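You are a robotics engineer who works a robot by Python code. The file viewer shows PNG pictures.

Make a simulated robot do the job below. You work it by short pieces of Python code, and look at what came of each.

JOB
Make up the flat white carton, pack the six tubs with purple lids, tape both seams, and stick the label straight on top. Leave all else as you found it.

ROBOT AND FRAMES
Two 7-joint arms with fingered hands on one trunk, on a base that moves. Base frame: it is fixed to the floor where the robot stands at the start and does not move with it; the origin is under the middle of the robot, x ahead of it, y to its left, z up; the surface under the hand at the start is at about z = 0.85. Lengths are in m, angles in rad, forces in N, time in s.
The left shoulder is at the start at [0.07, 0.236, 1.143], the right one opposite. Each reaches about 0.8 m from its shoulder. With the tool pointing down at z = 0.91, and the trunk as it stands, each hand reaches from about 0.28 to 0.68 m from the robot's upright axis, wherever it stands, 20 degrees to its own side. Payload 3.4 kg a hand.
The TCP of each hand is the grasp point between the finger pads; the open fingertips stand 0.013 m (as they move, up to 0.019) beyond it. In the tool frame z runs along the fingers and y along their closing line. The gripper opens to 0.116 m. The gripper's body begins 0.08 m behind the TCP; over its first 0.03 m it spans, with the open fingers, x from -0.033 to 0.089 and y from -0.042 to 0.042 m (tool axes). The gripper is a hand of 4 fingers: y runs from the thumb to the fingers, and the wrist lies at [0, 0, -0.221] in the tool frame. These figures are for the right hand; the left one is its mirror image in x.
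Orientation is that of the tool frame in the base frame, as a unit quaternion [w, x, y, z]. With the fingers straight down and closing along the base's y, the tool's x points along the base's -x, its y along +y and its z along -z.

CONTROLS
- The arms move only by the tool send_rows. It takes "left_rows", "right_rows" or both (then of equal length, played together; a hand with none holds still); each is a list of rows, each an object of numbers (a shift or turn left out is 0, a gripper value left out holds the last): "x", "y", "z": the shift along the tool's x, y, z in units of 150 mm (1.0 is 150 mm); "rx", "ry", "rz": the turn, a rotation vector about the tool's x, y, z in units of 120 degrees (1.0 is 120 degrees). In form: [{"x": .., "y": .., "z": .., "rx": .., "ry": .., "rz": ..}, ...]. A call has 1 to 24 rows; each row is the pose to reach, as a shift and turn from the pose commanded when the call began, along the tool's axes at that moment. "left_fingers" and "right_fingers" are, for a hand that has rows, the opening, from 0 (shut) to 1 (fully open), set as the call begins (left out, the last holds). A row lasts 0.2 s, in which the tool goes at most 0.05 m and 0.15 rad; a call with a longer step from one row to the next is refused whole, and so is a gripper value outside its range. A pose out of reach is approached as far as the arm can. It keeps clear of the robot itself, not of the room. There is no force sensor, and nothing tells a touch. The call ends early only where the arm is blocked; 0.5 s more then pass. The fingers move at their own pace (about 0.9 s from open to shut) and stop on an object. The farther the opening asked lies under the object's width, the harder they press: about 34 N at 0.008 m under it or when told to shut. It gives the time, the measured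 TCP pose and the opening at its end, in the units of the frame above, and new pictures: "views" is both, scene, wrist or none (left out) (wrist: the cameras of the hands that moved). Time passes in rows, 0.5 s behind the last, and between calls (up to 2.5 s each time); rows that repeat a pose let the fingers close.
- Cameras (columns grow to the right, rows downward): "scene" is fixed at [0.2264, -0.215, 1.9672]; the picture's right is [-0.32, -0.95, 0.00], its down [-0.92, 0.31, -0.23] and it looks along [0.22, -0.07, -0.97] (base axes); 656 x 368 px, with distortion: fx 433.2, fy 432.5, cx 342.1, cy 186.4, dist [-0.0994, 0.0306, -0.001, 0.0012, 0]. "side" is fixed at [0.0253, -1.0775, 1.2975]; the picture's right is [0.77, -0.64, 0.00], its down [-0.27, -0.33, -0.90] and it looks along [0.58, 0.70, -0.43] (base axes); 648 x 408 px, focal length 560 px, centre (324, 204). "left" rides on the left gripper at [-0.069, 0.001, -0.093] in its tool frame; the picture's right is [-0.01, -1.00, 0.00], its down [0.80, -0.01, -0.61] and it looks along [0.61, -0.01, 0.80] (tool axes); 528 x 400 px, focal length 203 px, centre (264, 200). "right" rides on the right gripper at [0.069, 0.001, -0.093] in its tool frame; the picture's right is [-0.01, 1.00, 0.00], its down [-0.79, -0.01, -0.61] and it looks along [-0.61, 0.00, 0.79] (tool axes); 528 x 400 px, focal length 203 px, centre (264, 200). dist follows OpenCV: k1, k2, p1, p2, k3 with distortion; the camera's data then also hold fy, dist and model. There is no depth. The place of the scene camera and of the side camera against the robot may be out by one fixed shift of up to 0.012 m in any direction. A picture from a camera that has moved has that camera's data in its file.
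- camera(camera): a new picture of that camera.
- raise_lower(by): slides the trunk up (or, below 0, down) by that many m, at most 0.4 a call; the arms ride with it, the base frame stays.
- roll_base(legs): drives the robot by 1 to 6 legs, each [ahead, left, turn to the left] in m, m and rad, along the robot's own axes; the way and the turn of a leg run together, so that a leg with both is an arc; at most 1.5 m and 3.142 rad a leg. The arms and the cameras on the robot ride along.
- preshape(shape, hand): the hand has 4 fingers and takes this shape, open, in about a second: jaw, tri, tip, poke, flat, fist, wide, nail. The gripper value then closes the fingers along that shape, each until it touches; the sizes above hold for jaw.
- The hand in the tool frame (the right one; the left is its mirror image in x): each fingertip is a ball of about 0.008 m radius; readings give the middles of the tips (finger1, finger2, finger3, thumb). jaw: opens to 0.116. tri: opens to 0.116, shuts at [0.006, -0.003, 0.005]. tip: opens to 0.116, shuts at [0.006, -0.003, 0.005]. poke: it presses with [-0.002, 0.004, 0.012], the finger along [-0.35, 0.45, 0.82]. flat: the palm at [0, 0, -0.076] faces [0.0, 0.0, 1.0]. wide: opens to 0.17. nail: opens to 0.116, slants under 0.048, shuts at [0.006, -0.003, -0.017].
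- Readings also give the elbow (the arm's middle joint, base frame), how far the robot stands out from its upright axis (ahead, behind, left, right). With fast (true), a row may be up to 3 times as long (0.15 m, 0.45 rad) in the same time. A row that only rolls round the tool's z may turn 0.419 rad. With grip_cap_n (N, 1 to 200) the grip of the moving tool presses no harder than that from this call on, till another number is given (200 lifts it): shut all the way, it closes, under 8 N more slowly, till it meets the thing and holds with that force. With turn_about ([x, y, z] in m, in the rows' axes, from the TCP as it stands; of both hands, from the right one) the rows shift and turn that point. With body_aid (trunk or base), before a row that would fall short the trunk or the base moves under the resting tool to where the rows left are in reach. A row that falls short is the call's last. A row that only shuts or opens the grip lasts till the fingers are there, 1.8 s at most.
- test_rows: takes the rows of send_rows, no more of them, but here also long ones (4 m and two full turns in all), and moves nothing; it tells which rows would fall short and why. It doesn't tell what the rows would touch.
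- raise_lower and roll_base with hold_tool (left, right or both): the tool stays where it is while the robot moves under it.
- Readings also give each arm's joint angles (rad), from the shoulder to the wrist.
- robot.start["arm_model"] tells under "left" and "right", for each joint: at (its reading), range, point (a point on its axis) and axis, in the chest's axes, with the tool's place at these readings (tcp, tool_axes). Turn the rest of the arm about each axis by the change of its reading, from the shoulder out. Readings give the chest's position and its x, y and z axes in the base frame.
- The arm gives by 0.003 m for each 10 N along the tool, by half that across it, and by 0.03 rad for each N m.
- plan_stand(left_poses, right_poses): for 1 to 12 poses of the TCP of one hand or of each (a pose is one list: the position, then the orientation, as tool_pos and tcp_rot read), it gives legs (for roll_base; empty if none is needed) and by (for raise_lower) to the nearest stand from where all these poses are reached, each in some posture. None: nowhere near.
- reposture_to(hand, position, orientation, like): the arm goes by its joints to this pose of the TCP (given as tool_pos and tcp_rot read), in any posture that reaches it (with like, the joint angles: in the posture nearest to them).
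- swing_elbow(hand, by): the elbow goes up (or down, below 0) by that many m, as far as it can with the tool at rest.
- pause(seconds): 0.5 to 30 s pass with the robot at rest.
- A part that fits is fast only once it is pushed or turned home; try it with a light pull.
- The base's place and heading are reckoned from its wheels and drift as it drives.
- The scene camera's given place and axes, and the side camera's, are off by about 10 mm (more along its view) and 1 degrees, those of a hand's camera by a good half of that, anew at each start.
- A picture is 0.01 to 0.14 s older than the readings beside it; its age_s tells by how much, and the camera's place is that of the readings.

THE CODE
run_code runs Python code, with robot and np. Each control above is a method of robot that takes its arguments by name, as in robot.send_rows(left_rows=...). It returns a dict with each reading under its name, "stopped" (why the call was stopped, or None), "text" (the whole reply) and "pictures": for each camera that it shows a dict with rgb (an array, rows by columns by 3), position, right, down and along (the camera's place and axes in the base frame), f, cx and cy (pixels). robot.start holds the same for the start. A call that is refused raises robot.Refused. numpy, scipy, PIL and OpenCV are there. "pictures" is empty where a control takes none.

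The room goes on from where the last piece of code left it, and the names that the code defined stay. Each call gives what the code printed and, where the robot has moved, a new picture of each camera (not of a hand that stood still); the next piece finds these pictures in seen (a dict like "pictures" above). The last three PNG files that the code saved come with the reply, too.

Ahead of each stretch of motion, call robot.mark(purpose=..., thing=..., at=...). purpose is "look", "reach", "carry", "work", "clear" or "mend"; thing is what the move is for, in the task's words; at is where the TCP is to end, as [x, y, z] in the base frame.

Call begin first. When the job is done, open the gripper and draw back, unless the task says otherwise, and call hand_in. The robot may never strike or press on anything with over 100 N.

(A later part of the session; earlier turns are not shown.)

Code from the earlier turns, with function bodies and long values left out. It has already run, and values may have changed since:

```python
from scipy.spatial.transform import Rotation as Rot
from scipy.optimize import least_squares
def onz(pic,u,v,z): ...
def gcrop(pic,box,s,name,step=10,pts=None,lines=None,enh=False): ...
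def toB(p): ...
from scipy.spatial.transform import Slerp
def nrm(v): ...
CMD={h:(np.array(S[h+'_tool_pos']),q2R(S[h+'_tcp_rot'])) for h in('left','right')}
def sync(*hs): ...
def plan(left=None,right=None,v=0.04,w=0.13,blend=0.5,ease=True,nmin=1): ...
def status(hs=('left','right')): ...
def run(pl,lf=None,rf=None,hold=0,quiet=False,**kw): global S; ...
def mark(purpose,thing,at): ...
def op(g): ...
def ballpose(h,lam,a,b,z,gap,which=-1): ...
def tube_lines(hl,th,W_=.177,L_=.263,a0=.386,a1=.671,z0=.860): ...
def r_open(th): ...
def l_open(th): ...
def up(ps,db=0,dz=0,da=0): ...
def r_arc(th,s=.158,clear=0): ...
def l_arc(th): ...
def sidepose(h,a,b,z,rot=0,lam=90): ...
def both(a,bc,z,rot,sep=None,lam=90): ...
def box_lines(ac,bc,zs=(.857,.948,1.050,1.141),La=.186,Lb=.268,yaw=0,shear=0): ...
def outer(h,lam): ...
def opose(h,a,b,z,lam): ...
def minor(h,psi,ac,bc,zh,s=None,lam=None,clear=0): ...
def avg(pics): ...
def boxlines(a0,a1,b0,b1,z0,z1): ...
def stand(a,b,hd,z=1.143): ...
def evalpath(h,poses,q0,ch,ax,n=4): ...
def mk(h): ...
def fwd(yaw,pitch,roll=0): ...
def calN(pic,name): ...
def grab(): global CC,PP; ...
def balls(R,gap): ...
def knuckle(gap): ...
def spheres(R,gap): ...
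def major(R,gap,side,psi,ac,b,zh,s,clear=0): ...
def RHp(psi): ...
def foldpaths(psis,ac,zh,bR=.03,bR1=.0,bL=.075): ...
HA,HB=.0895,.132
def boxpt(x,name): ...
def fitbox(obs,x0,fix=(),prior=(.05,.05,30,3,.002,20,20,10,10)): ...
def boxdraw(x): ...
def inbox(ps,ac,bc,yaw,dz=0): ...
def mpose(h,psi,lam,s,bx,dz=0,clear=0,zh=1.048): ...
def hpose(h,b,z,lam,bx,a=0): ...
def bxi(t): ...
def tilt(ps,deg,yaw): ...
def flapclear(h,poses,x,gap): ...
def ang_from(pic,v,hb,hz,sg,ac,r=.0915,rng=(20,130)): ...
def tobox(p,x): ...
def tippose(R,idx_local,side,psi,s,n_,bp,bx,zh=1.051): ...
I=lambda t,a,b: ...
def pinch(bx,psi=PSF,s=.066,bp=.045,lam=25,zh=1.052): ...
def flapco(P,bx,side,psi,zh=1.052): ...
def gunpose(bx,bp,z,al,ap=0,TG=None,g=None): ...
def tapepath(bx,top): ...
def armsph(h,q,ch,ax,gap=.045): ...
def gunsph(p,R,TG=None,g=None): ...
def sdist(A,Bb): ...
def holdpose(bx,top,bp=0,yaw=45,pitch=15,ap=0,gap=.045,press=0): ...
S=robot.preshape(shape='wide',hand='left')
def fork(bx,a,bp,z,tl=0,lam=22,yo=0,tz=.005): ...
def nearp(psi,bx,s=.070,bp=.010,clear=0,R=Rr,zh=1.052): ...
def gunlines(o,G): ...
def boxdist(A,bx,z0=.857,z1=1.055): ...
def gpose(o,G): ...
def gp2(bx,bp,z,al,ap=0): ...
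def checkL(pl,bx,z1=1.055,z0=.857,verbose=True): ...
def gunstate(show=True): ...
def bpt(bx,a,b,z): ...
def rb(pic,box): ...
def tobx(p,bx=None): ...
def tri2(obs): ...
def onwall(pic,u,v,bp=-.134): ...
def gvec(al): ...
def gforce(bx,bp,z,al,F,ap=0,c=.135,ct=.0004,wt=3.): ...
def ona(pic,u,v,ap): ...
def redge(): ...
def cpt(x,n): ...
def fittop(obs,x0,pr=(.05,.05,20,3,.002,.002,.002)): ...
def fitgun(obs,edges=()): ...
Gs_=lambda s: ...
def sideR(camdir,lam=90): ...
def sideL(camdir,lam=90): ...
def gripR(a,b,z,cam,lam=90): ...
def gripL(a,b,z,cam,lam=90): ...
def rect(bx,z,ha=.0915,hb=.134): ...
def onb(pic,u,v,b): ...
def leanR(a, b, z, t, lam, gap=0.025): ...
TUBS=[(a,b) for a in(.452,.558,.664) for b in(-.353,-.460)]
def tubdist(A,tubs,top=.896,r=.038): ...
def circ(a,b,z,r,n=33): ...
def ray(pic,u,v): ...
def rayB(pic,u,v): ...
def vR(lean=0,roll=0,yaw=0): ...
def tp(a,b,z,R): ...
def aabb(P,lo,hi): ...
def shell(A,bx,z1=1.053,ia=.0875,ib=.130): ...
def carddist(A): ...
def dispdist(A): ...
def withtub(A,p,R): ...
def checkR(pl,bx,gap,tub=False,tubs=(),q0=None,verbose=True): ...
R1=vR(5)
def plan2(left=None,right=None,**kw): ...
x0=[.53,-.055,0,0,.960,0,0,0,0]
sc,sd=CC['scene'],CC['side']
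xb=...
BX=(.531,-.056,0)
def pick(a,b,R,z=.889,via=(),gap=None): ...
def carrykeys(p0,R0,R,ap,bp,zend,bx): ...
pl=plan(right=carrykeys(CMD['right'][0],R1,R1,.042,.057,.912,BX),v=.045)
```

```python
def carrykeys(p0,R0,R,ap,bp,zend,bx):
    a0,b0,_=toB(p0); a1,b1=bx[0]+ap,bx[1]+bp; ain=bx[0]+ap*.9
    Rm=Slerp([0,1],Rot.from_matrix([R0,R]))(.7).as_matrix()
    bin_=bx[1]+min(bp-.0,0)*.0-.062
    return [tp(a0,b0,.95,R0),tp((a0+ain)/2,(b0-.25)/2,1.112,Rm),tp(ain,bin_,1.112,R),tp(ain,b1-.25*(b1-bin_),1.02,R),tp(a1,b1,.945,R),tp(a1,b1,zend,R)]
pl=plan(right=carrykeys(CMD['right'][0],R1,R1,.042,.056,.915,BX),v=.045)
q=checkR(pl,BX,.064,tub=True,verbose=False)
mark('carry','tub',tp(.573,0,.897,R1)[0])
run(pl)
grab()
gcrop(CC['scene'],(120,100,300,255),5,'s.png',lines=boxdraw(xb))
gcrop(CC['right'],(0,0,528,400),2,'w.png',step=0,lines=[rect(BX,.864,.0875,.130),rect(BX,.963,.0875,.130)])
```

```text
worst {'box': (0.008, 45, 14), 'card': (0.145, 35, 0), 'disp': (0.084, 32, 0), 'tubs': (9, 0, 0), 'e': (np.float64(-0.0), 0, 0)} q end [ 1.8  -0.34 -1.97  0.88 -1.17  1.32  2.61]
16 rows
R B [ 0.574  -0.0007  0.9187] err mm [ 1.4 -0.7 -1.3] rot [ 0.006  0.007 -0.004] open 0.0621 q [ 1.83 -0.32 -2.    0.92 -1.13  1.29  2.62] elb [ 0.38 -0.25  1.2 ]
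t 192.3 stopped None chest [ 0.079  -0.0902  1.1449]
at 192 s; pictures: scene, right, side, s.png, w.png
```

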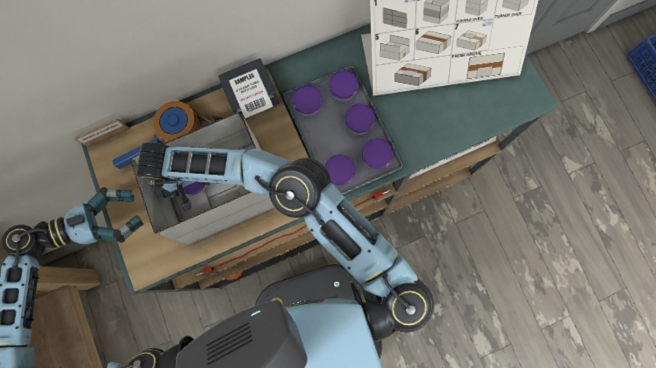

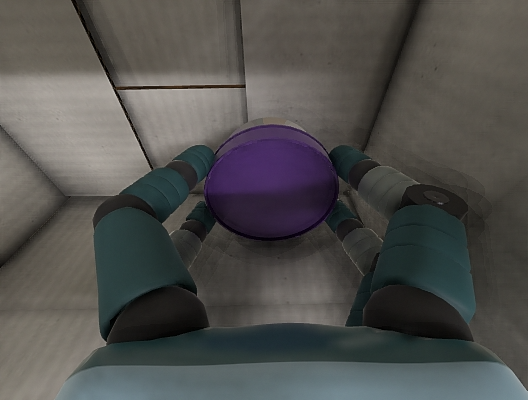

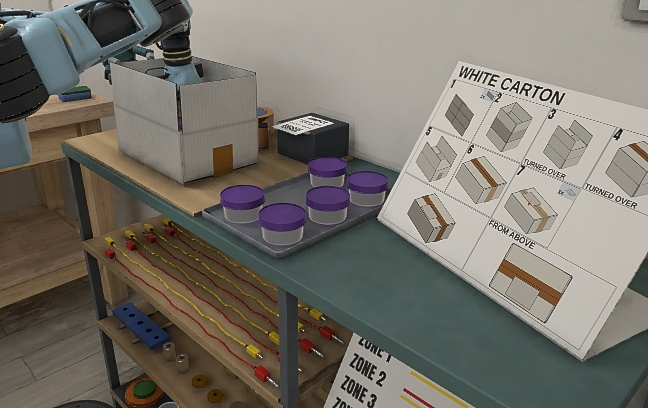

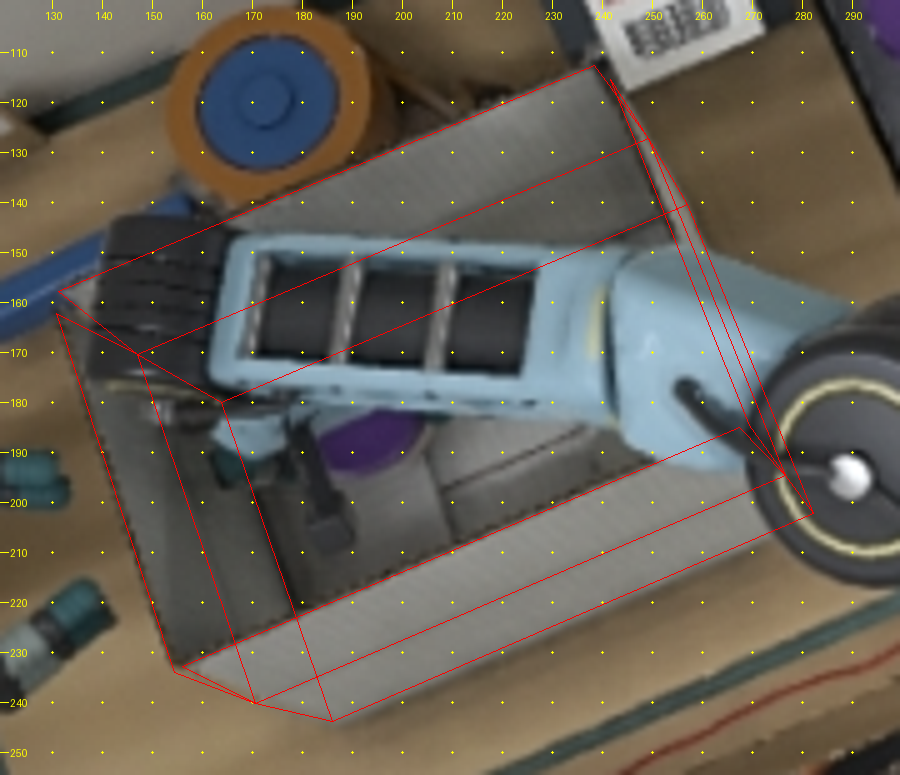

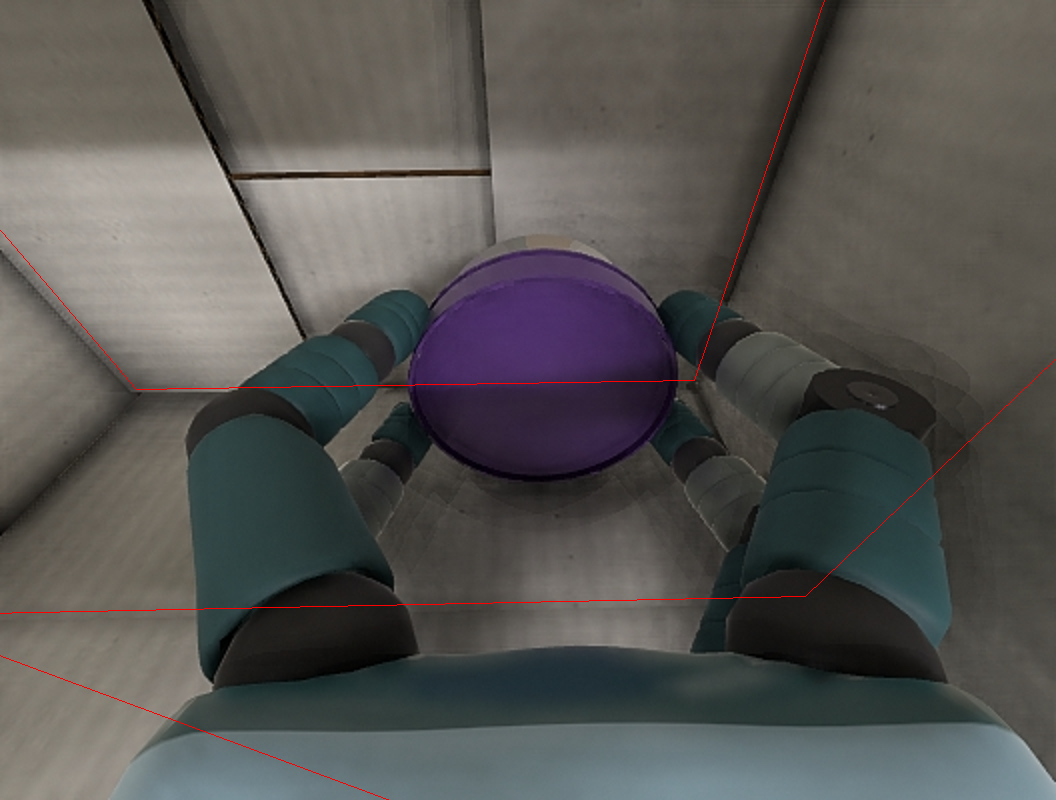

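```python
run(plan(right=[tp(.572,.0,.8975,R1)],v=.012))
grab()
for u,v in((245,87),(116,88),(68,196),(400,70),(370,140),(30,155)): print(u,v,[np.round(tobx(onz(CC['right'],u,v,z)),4) for z in(.863,.867)])
```

```text
2 rows
R B [0.5736 0.0005 0.9052] err mm [2.  0.5 2.7] rot [ 0.006  0.007 -0.004] open 0.062 q [ 1.8  -0.33 -2.01  0.92 -1.14  1.27  2.63] elb [ 0.38 -0.24  1.19]
t 193.4 stopped None chest [ 0.0778 -0.0903  1.1456]
245 87 [array([-0.0034,  0.0423,  0.863 ]), array([-0.0043,  0.0426,  0.867 ])]
116 88 [array([-0.0038, -0.0335,  0.863 ]), array([-0.0047, -0.031 ,  0.867 ])]
68 196 [array([ 0.0779, -0.1143,  0.863 ]), array([ 0.0746, -0.1094,  0.867 ])]
400 70 [array([-0.011 ,  0.1314,  0.863 ]), array([-0.0117,  0.1291,  0.867 ])]
370 140 [array([0.0313, 0.1286, 0.863 ]), array([0.0294, 0.1263, 0.867 ])]
30 155 [array([ 0.0387, -0.1164,  0.863 ]), array([ 0.0366, -0.1114,  0.867 ])]
at 193 s; pictures: scene, right, side
```

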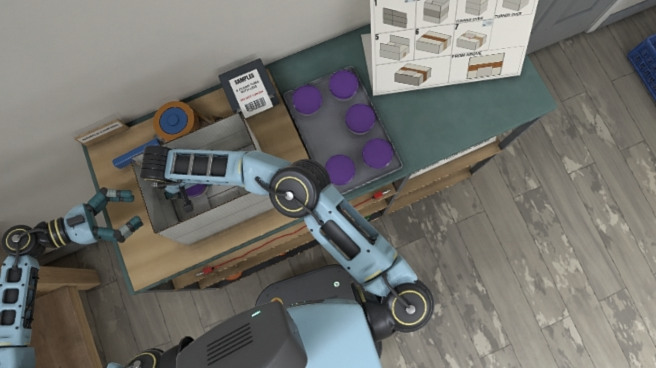

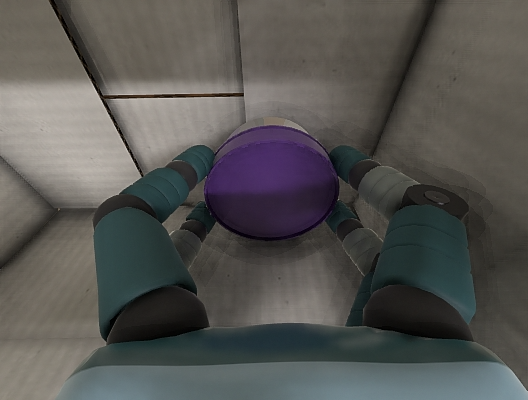

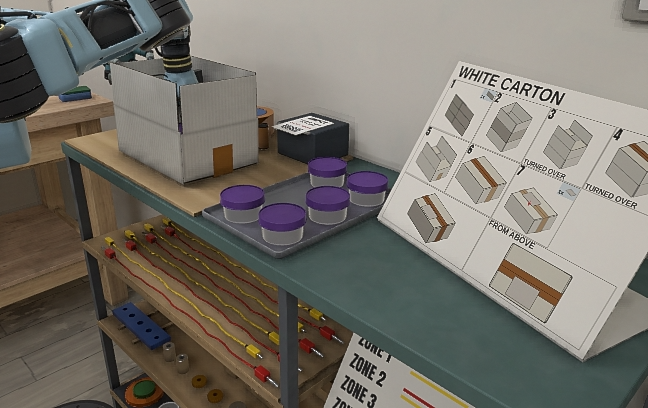

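```python
def outkeys(R0,a,b,R,bx,z=.8895):
    a0,b0,z0=toB(CMD['right'][0]+CMD['right'][1][:,2]*.005); ain=bx[0]+(a0-bx[0])*.9; bo=bx[1]-.06
    sl=Slerp([0,1],Rot.from_matrix([R0,R]))
    return [tp(a0,b0,.94,R0),tp(ain,b0+.3*(bo-b0),1.01,R0),tp(ain,bo,1.092,R0),tp((ain+a)/2,(b-.22)/2,1.09,sl(.5).as_matrix()),tp(a,b,.96,R),tp(a,b,z,R)]
R2=vR(5,0,20)
rem=[(.665,-.3525),(.665,-.459),(.5597,-.459),(.454,-.3535),(.454,-.459)]
pl=plan(right=outkeys(R1,*rem[0],R2,BX),v=.047)
q=checkR(pl,BX,.079,tubs=rem,verbose=False)
mark('clear','tub',tp(.572,0,.94,R1)[0])
run({'right':[CMD['right']]},rf=op(.079),quiet=True)
mark('reach','tub',pl['right'][-1][0])
run(pl)
```

```text
worst {'box': (0.006, 34, 0), 'card': (0.113, 28, 14), 'disp': (0.014, 31, 13), 'tubs': (0.005, 17, 14), 'e': (np.float64(-0.0), 0, 0)} q end [ 1.71  0.48 -1.95  1.07 -1.32  1.27  1.66]
15 rows
R B [ 0.6643 -0.3543  0.8926] err mm [-0.3 -1.7 -1.9] rot [ 0.002  0.007 -0.001] open 0.0804 q [ 1.77  0.48 -2.04  1.09 -1.24  1.24  1.66] elb [ 0.37 -0.46  1.18]
t 198.4 stopped None chest [ 0.0784 -0.0913  1.1427]
at 198 s; pictures: scene, right, side
```

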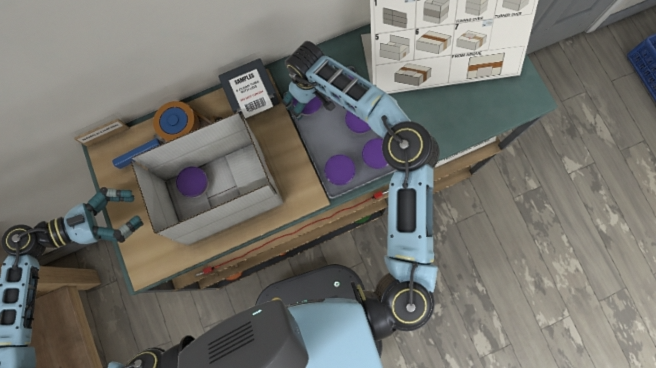

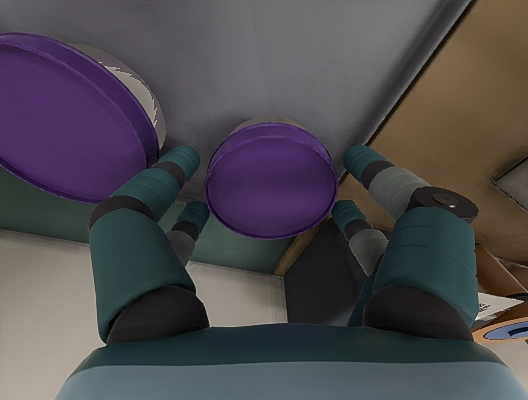

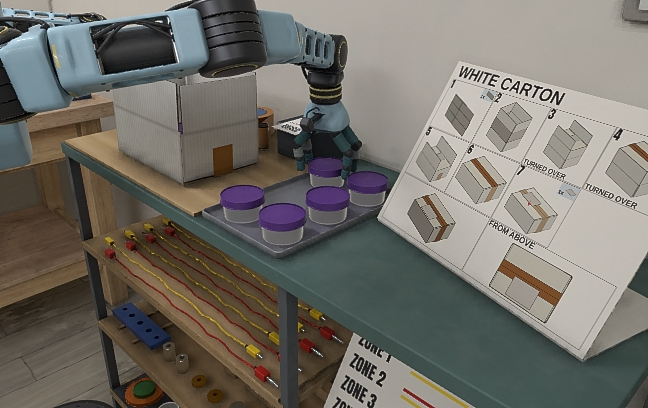

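```python
def carrykeys(p0,R0,R,ap,bp,zend,bx):
    a0,b0,_=toB(p0); a1,b1=bx[0]+ap,bx[1]+bp; ain=bx[0]+ap*.9
    Rm=Slerp([0,1],Rot.from_matrix([R0,R]))(.7).as_matrix(); bin_=bx[1]-.050
    return [tp(a0,b0,.95,R0),tp((a0+ain)/2,(b0-.25)/2,1.112,Rm),tp(ain,bin_+(.008 if bp<-.03 else 0),1.114,R),tp(ain,b1-.25*(b1-bin_)+(.006 if bp<-.03 else 0),1.02,R),tp(a1,b1,.94,R),tp(a1,b1,zend,R)]
def grip(): run({'right':[CMD['right']]},rf=op(.058),grip_cap_n=15,quiet=True); print('opening',S['right_opening'])
pl=plan(right=carrykeys(CMD['right'][0],R2,R1,.041,-.054,.9005,BX),v=.045)
q=checkR(pl,BX,.064,tub=True,tubs=rem[1:],verbose=False)
grip()
mark('carry','tub',pl['right'][-1][0])
run(pl)
```

```text
worst {'box': (0.009, 45, 14), 'card': (0.118, 28, 0), 'disp': (0.016, 31, 0), 'tubs': (0.022, 23, 0), 'e': (np.float64(-0.0), 0, 0)} q end [ 1.88  0.06 -2.02  1.36 -1.24  1.2   2.66]
opening 0.0646
16 rows
R B [ 0.5704 -0.11    0.9063] err mm [-1.2  0.   0.8] rot [ 0.002  0.007 -0.002] open 0.0638 q [ 1.92  0.05 -2.07  1.37 -1.19  1.16  2.65] elb [ 0.38 -0.35  1.23]
t 203.4 stopped None chest [ 0.0789 -0.0903  1.1445]
at 203 s; pictures: scene, right, side
```

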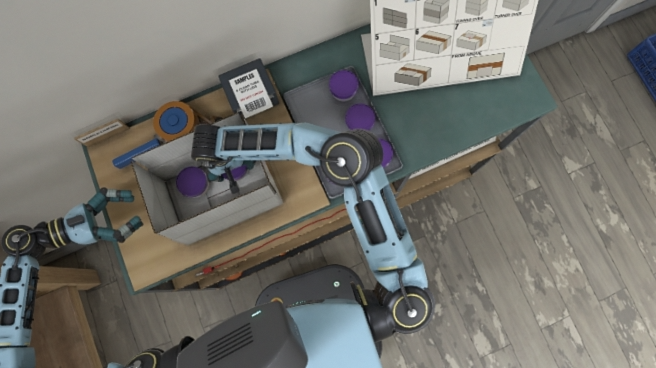

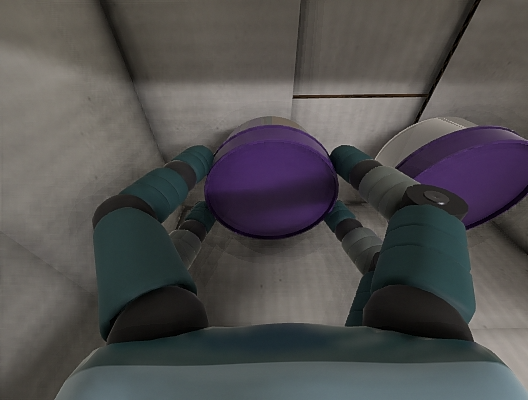

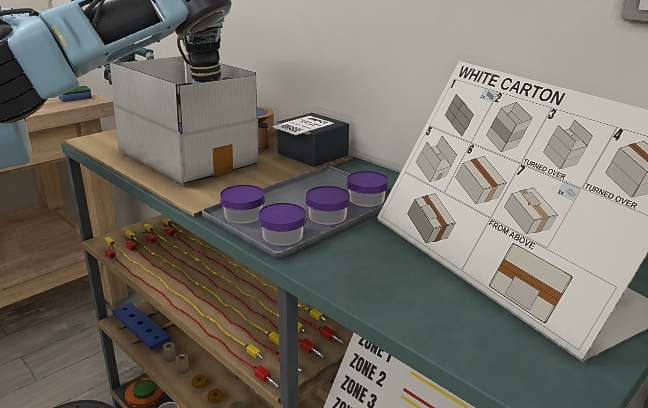

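```python
def release(g=.074): 
    mark('clear','tub',CMD['right'][0]+[0,0,.03]); run({'right':[CMD['right']]},rf=op(g),quiet=True)
def between(a,b0,bm,R,z=.9035):
    run({'right':[tp(a,b0,.918,R),tp(a,b0+.006*np.sign(bm-b0),.930,R)]},quiet=True)
    mark('work','tubs',tp(a,bm,z,R)[0])
    run({'right':[tp(a,b0+(bm-b0)*f,zz,R) for f,zz in((.35,.931),(.65,.931),(.9,.930),(1,.926),(1,.914),(1,z))]},rf=op(.003))
release()
between(.572,-.110,-.0548,R1)
```

```text
6 rows
R B [ 0.5707 -0.0516  0.9175] err mm [-0.9  3.2  9. ] rot [ 0.016  0.004 -0.001] open 0.0251 q [ 1.88 -0.12 -2.02  1.18 -1.15  1.22  2.65] elb [ 0.39 -0.3   1.22]
t 207.3 stopped None chest [ 0.0753 -0.0913  1.1465]
at 208 s; pictures: scene, right, side
```

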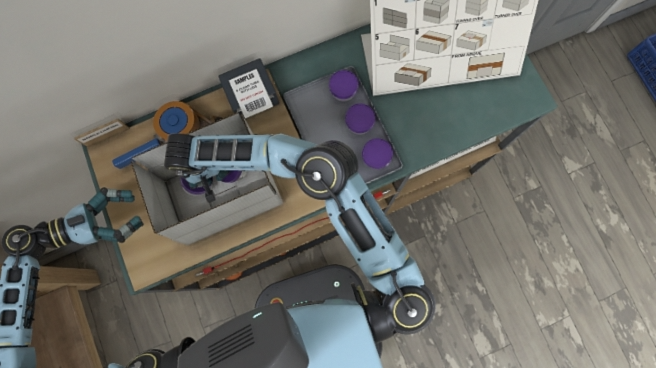

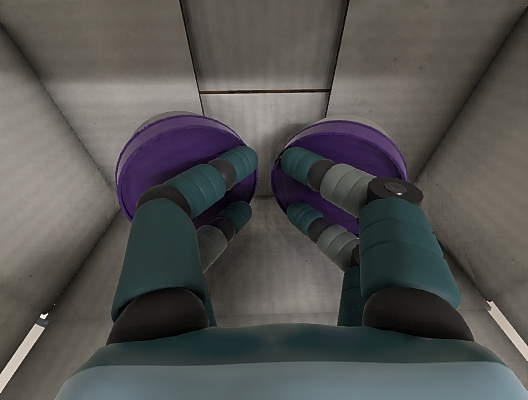

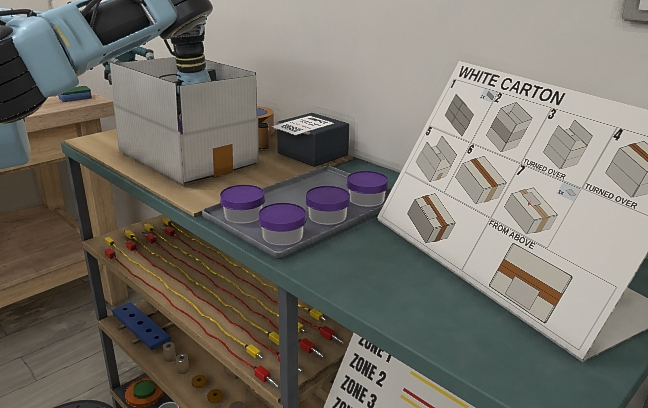

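```python
mark('mend','tubs',tp(.572,-.0548,.923,R1)[0])
run({'right':[tp(.572,-.0548,.915,R1)]+[tp(.572,-.0548,.923,R1)]*3},rf=op(.003),grip_cap_n=200)
print(np.round(S['right_fingertips'],4))
```

```text
4 rows
R B [ 0.5725 -0.0529  0.9274] err mm [ 0.9  1.9 -0.6] rot [0.002 0.007 0.   ] open 0.0009 q [ 1.9  -0.12 -2.01  1.18 -1.14  1.24  2.65] elb [ 0.39 -0.3   1.22]
t 209.0 stopped None chest [ 0.0794 -0.0899  1.1444]
[[ 0.0194  0.0093  0.0054]
 [-0.0192  0.0087  0.0055]
 [-0.0186 -0.009   0.0046]
 [ 0.0183 -0.0093  0.0054]]
at 209 s; pictures: scene, right, side
```

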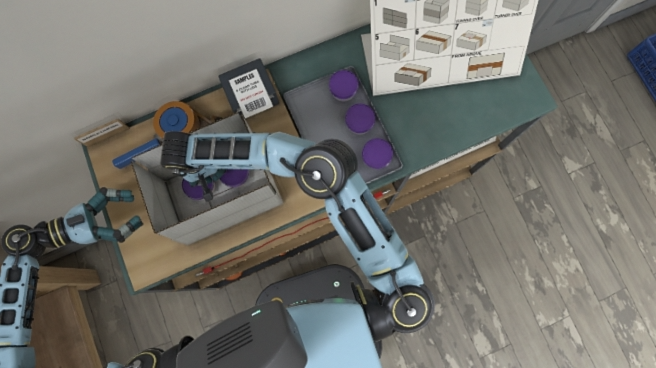

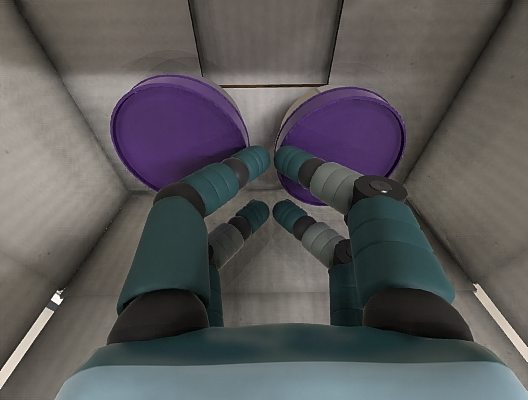

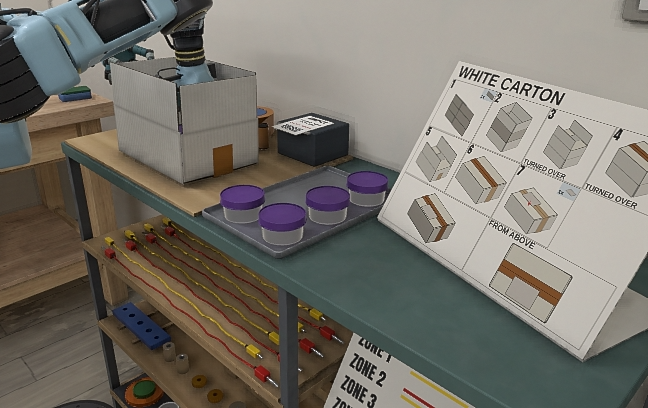

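```python
grab()
def fitcirc(pic,uvs,z,r=.0375,x0=None):
    P=np.array([toB(onz(pic,u,v,z))[:2] for u,v in uvs]); x0=P.mean(0) if x0 is None else x0
    s=least_squares(lambda x:np.linalg.norm(P-x,axis=1)-r,x0); return s.x,np.round(s.fun*1000,1)
gcrop(CC['right'],(90,50,430,240),3.5,'w.png',step=20,lines=[circ(.572,b,.909,.0375) for b in(.0005,-.11)],enh=True)
gcrop(CC['scene'],(120,100,300,255),5,'s.png',lines=boxdraw(xb)+[circ(.572,b,.909,.0375) for b in(.0005,-.11)])
```

```text
at 209 s; pictures: w.png, s.png
```

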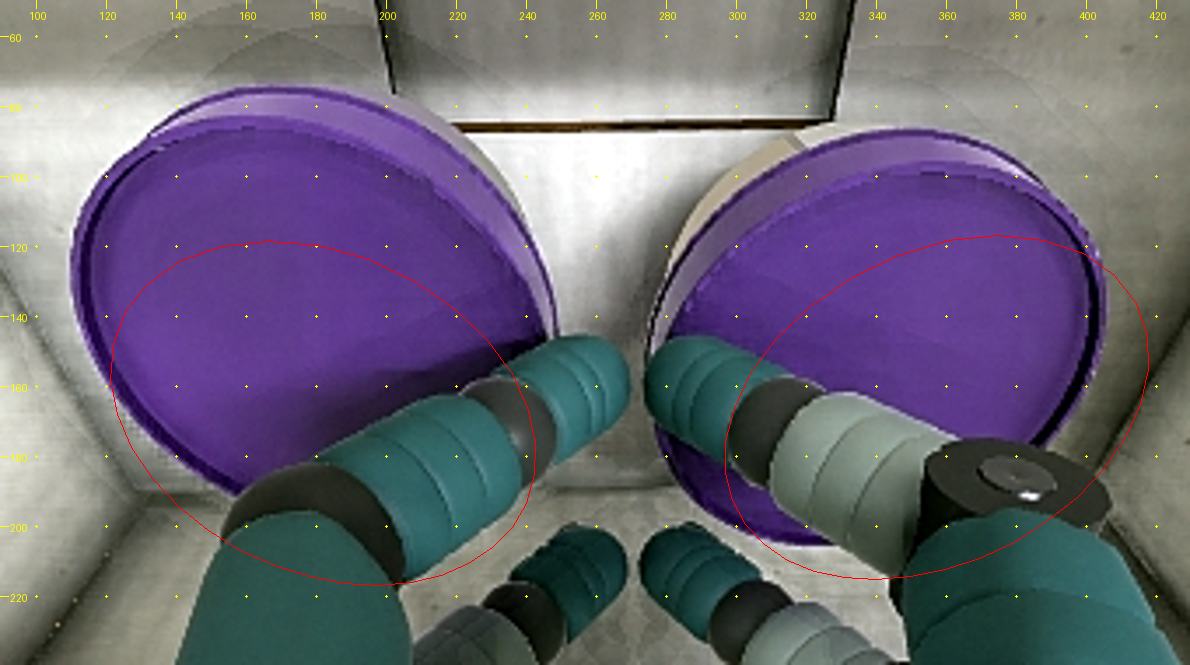

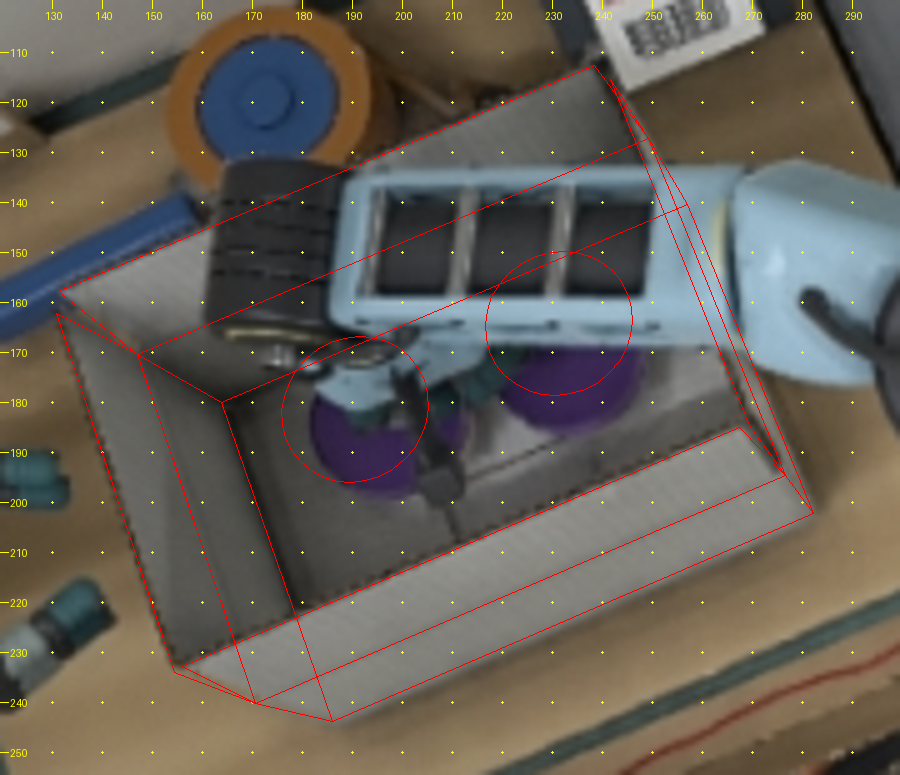

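```python
pc=CC['right']
uvR=[(110,126),(116,102),(135,89),(162,83),(200,96),(230,120),(244,142),(120,158),(140,181),(156,191)]
uvL=[(405,135),(400,116),(385,103),(352,96),(318,107),(292,127),(278,152),(277,178),(292,197),(322,205),(400,160),(388,177)]
def fit3(pic,uvs,x0,r=.0375):
    def f(x):
        n=nrm([x[3],x[4],1]); o=[]
        for u,v in uvs:
            p,d=rayB(pic,u,v); q=p+d*((x[:3]-p)@n)/(d@n); o.append(np.linalg.norm(q-x[:3])-r)
        return np.r_[np.array(o)/.0004,(x[2]-.909)/.003,x[3]/.06,x[4]/.06]
    s=least_squares(f,np.r_[x0,0,0],x_scale=[.01,.01,.01,.1,.1]); print(np.round(s.x,4),np.round(s.fun[:len(uvs)]*.4,1)); return s.x
tR=fit3(pc,uvR,[.555,-.109,.909]); tL=fit3(pc,uvL,[.561,-.013,.909])
print(fitcirc(pc,uvR,.909),fitcirc(pc,uvL,.909))
for u,v in((203,77),(327,84),(222,86),(197,50),(333,50)): print(np.round(toB(onz(pc,u,v,.867)),4))
```

```text
[ 0.5547 -0.1061  0.913   0.038  -0.0369] [-0.2  0.4 -0.2  0.4 -0.4 -0.3  0.4 -0.2  0.3 -0.1]
[ 0.5606 -0.0141  0.912   0.0553  0.0045] [-0.4  0.1 -0.1  0.4 -0.1 -0.1 -0.3  0.3  0.3 -0.4  0.1  0.2]
(array([ 0.5556, -0.108 ]), array([ 0.2,  0.7, -0.2,  0.2, -0.9, -0.2,  1.3, -0.1,  0.2, -0. ])) (array([ 0.5617, -0.0127]), array([ 0.6,  0.8,  0.2,  0.1, -0.4,  0.1,  0.6,  1.7,  1.1, -0.6,  1. ,  0.6]))
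[ 0.5233 -0.0973  0.867 ]
[ 0.5278 -0.016   0.867 ]
[ 0.5285 -0.0857  0.867 ]
[ 0.5092 -0.098   0.867 ]
[ 0.5095 -0.0161  0.867 ]
at 209 s; pictures: none, as the robot has not moved
```

```python
mark('mend','tub',tp(.5555,-.107,.902,R1)[0])
run({'right':[tp(a,b,z,R1) for a,b,z in((.569,-.062,.926),(.563,-.082,.927),(.558,-.100,.927),(.5555,-.1078,.926))]},rf=op(.074))
grab()
gcrop(CC['right'],(90,50,450,260),3,'w.png',step=20,lines=[circ(.5555,-.107,.910,.0375),circ(.5612,-.0135,.910,.0375)],enh=True)
```

```text
4 rows
R B [ 0.5557 -0.1074  0.9304] err mm [ 0.6  0.4 -0.6] rot [0.002 0.007 0.   ] open 0.0738 q [ 1.97  0.09 -2.04  1.46 -1.17  1.19  2.7 ] elb [ 0.38 -0.36  1.24]
t 210.4 stopped None chest [ 0.0793 -0.0902  1.1444]
at 210 s; pictures: scene, right, side, w.png
```

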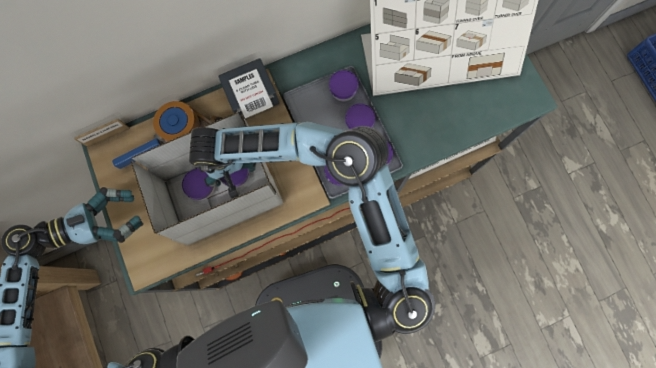

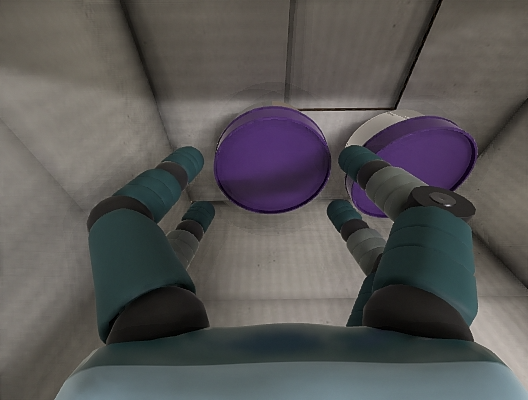

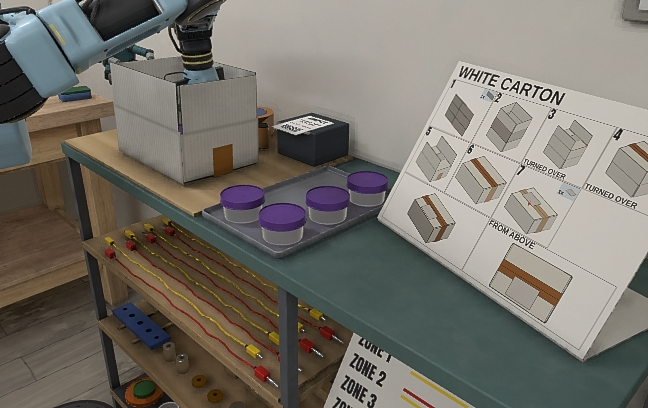

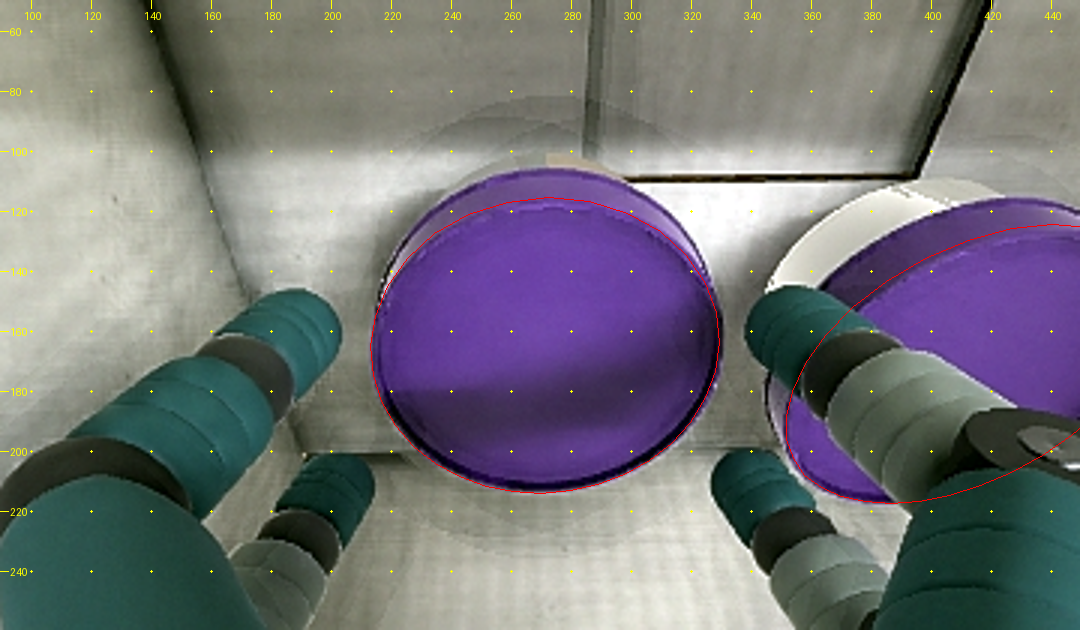

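```python
run({'right':[tp(.5555,-.1078,z,R1) for z in(.914,.9025)]})
grip()
mark('work','tub',tp(.573,-.051,.904,R1)[0])
run(plan(right=[tp(.561,-.097,.904,R1),tp(.5735,-.051,.904,R1)],v=.016))
grab()
gcrop(CC['right'],(90,50,528,280),2.4,'w.png',step=20,lines=[circ(.573,.034,.910,.0375)],enh=True)
gcrop(CC['scene'],(120,100,300,255),5,'s.png',lines=boxdraw(xb)+[circ(.573,.034,.910,.0375)])
```

```text
2 rows
R B [ 0.5556 -0.1059  0.9067] err mm [ 0.5  1.9 -0.8] rot [-0.002  0.007 -0.002] open 0.0738 q [ 1.94  0.07 -2.06  1.45 -1.2   1.15  2.71] elb [ 0.38 -0.35  1.23]
t 211.3 stopped None chest [ 0.0793 -0.0903  1.1444]
opening 0.0648
5 rows
R B [ 0.5716 -0.0507  0.9089] err mm [-1.5  0.3 -0.1] rot [-0.002  0.007  0.   ] open 0.0644 q [ 1.86 -0.14 -2.02  1.16 -1.16  1.22  2.66] elb [ 0.39 -0.3   1.21]
t 213.8 stopped None chest [ 0.0793 -0.09    1.1444]
at 214 s; pictures: scene, right, side, w.png, s.png
```

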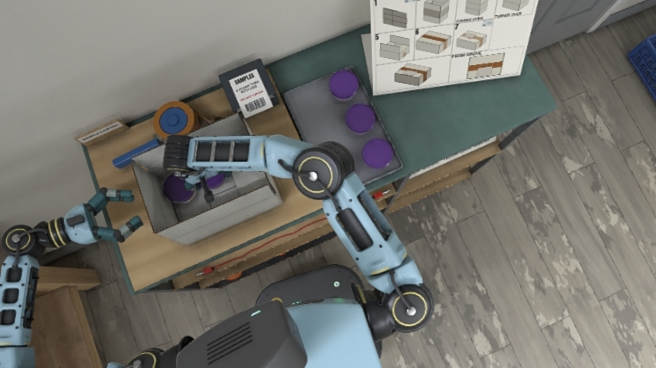

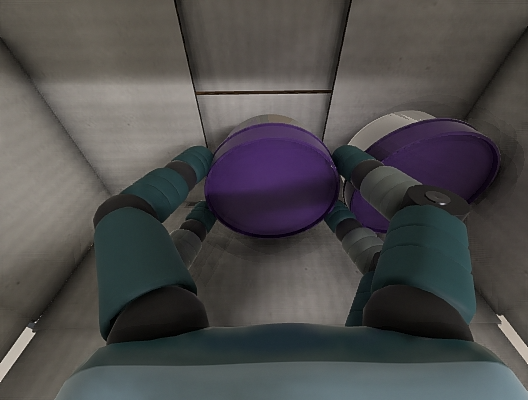

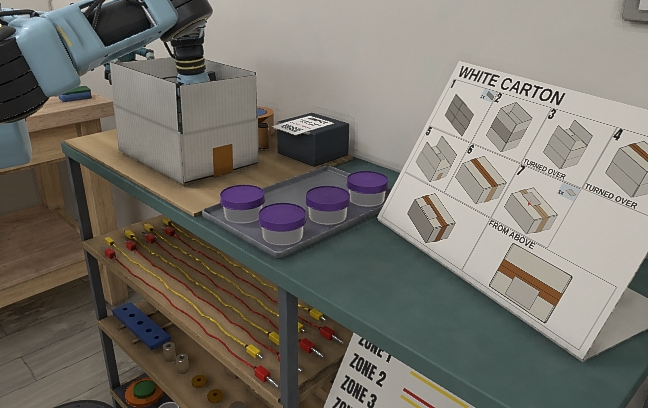

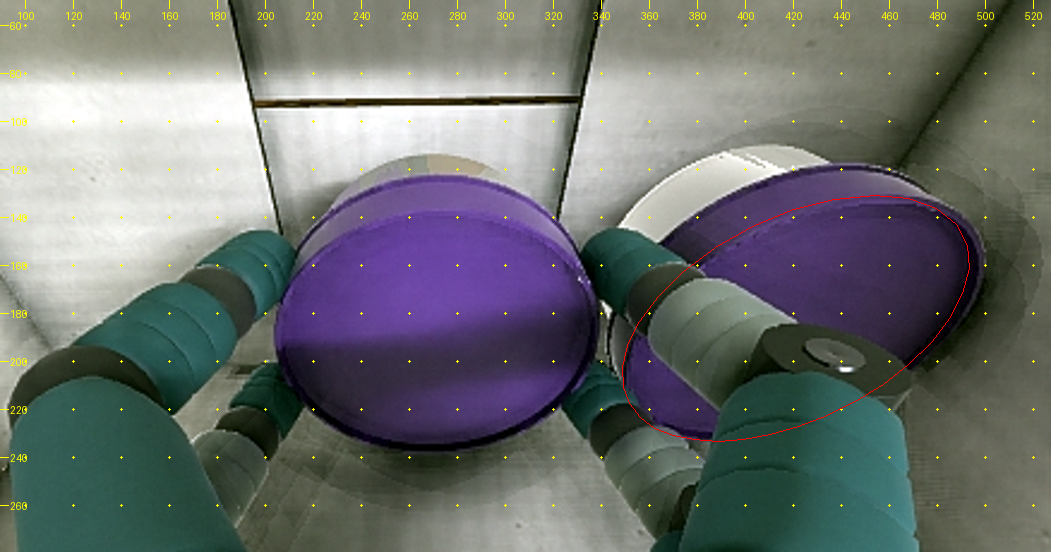

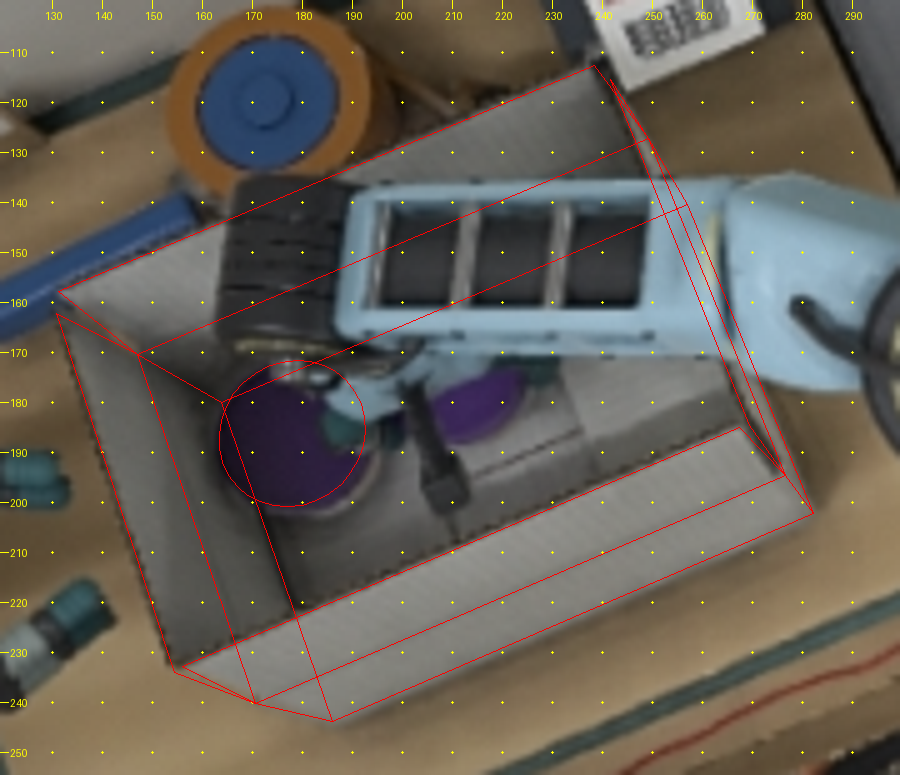

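```python
mark('carry','tub',tp(.573,-.112,.9015,R1)[0])
run(plan(right=[tp(.5735,-.112,.905,R1),tp(.5735,-.112,.9015,R1)],v=.025))
release()
run({'right':[tp(.573,-.112,.918,R1),tp(.573,-.106,.928,R1)]},quiet=True,grip_cap_n=200)
mark('work','tub',tp(.573,-.056,.903,R1)[0])
run({'right':[tp(.573,b,z,R1) for b,z in((-.088,.929),(-.066,.929),(-.048,.928),(-.040,.925))]},rf=op(.024))
```

```text
4 rows
R B [ 0.5727 -0.1104  0.9066] err mm [-0.4  1.6  0.1] rot [ 0.002  0.007 -0.002] open 0.0643 q [ 1.91  0.06 -2.06  1.37 -1.2   1.17  2.65] elb [ 0.38 -0.35  1.22]
t 215.0 stopped None chest [ 0.0793 -0.0903  1.1444]
4 rows
R B [ 0.5743 -0.0379  0.9297] err mm [ 1.7  2.1 -0.3] rot [ 0.     0.007 -0.004] open 0.0221 q [ 1.88 -0.17 -1.99  1.11 -1.14  1.27  2.64] elb [ 0.38 -0.28  1.22]
t 218.5 stopped None chest [ 0.0793 -0.0899  1.1444]
at 219 s; pictures: scene, right, side
```

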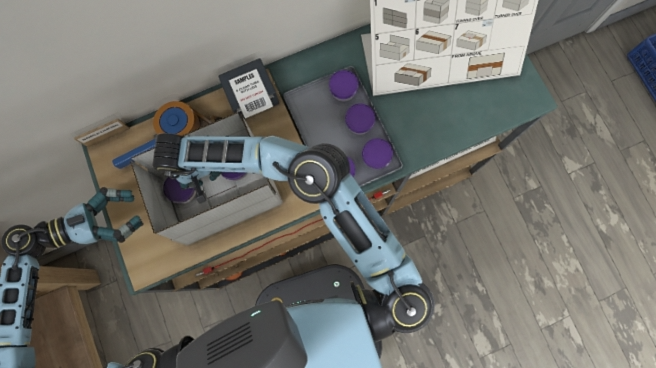

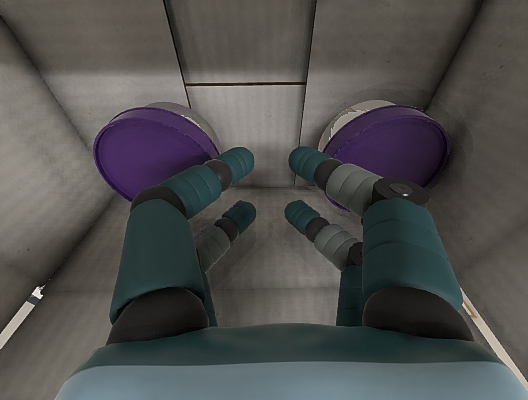

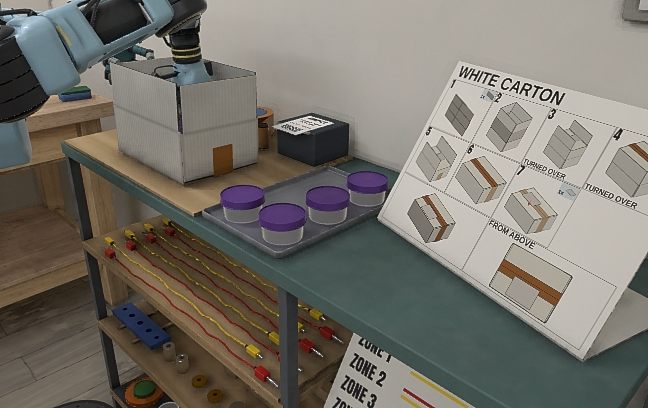

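```python
run(plan(right=[tp(.5725,-.042,.9035,R1),tp(.573,-.0845,.9035,R1)],v=.015,blend=.4))
grab()
gcrop(CC['right'],(0,40,528,280),2.2,'w.png',step=20,lines=[circ(.573,.034,.910,.0375),circ(.573,-.146,.910,.0375)],enh=True)
gcrop(CC['scene'],(120,100,300,255),5,'s.png',lines=boxdraw(xb)+[circ(.573,.034,.910,.0375),circ(.573,-.146,.910,.0375)])
```

```text
6 rows
R B [ 0.573  -0.0839  0.9078] err mm [ 0.4  0.6 -0.7] rot [0.    0.005 0.   ] open 0.0245 q [ 1.89 -0.02 -2.04  1.29 -1.19  1.19  2.66] elb [ 0.39 -0.33  1.22]
t 221.1 stopped None chest [ 0.0793 -0.09    1.1444]
at 221 s; pictures: scene, right, side, w.png, s.png
```

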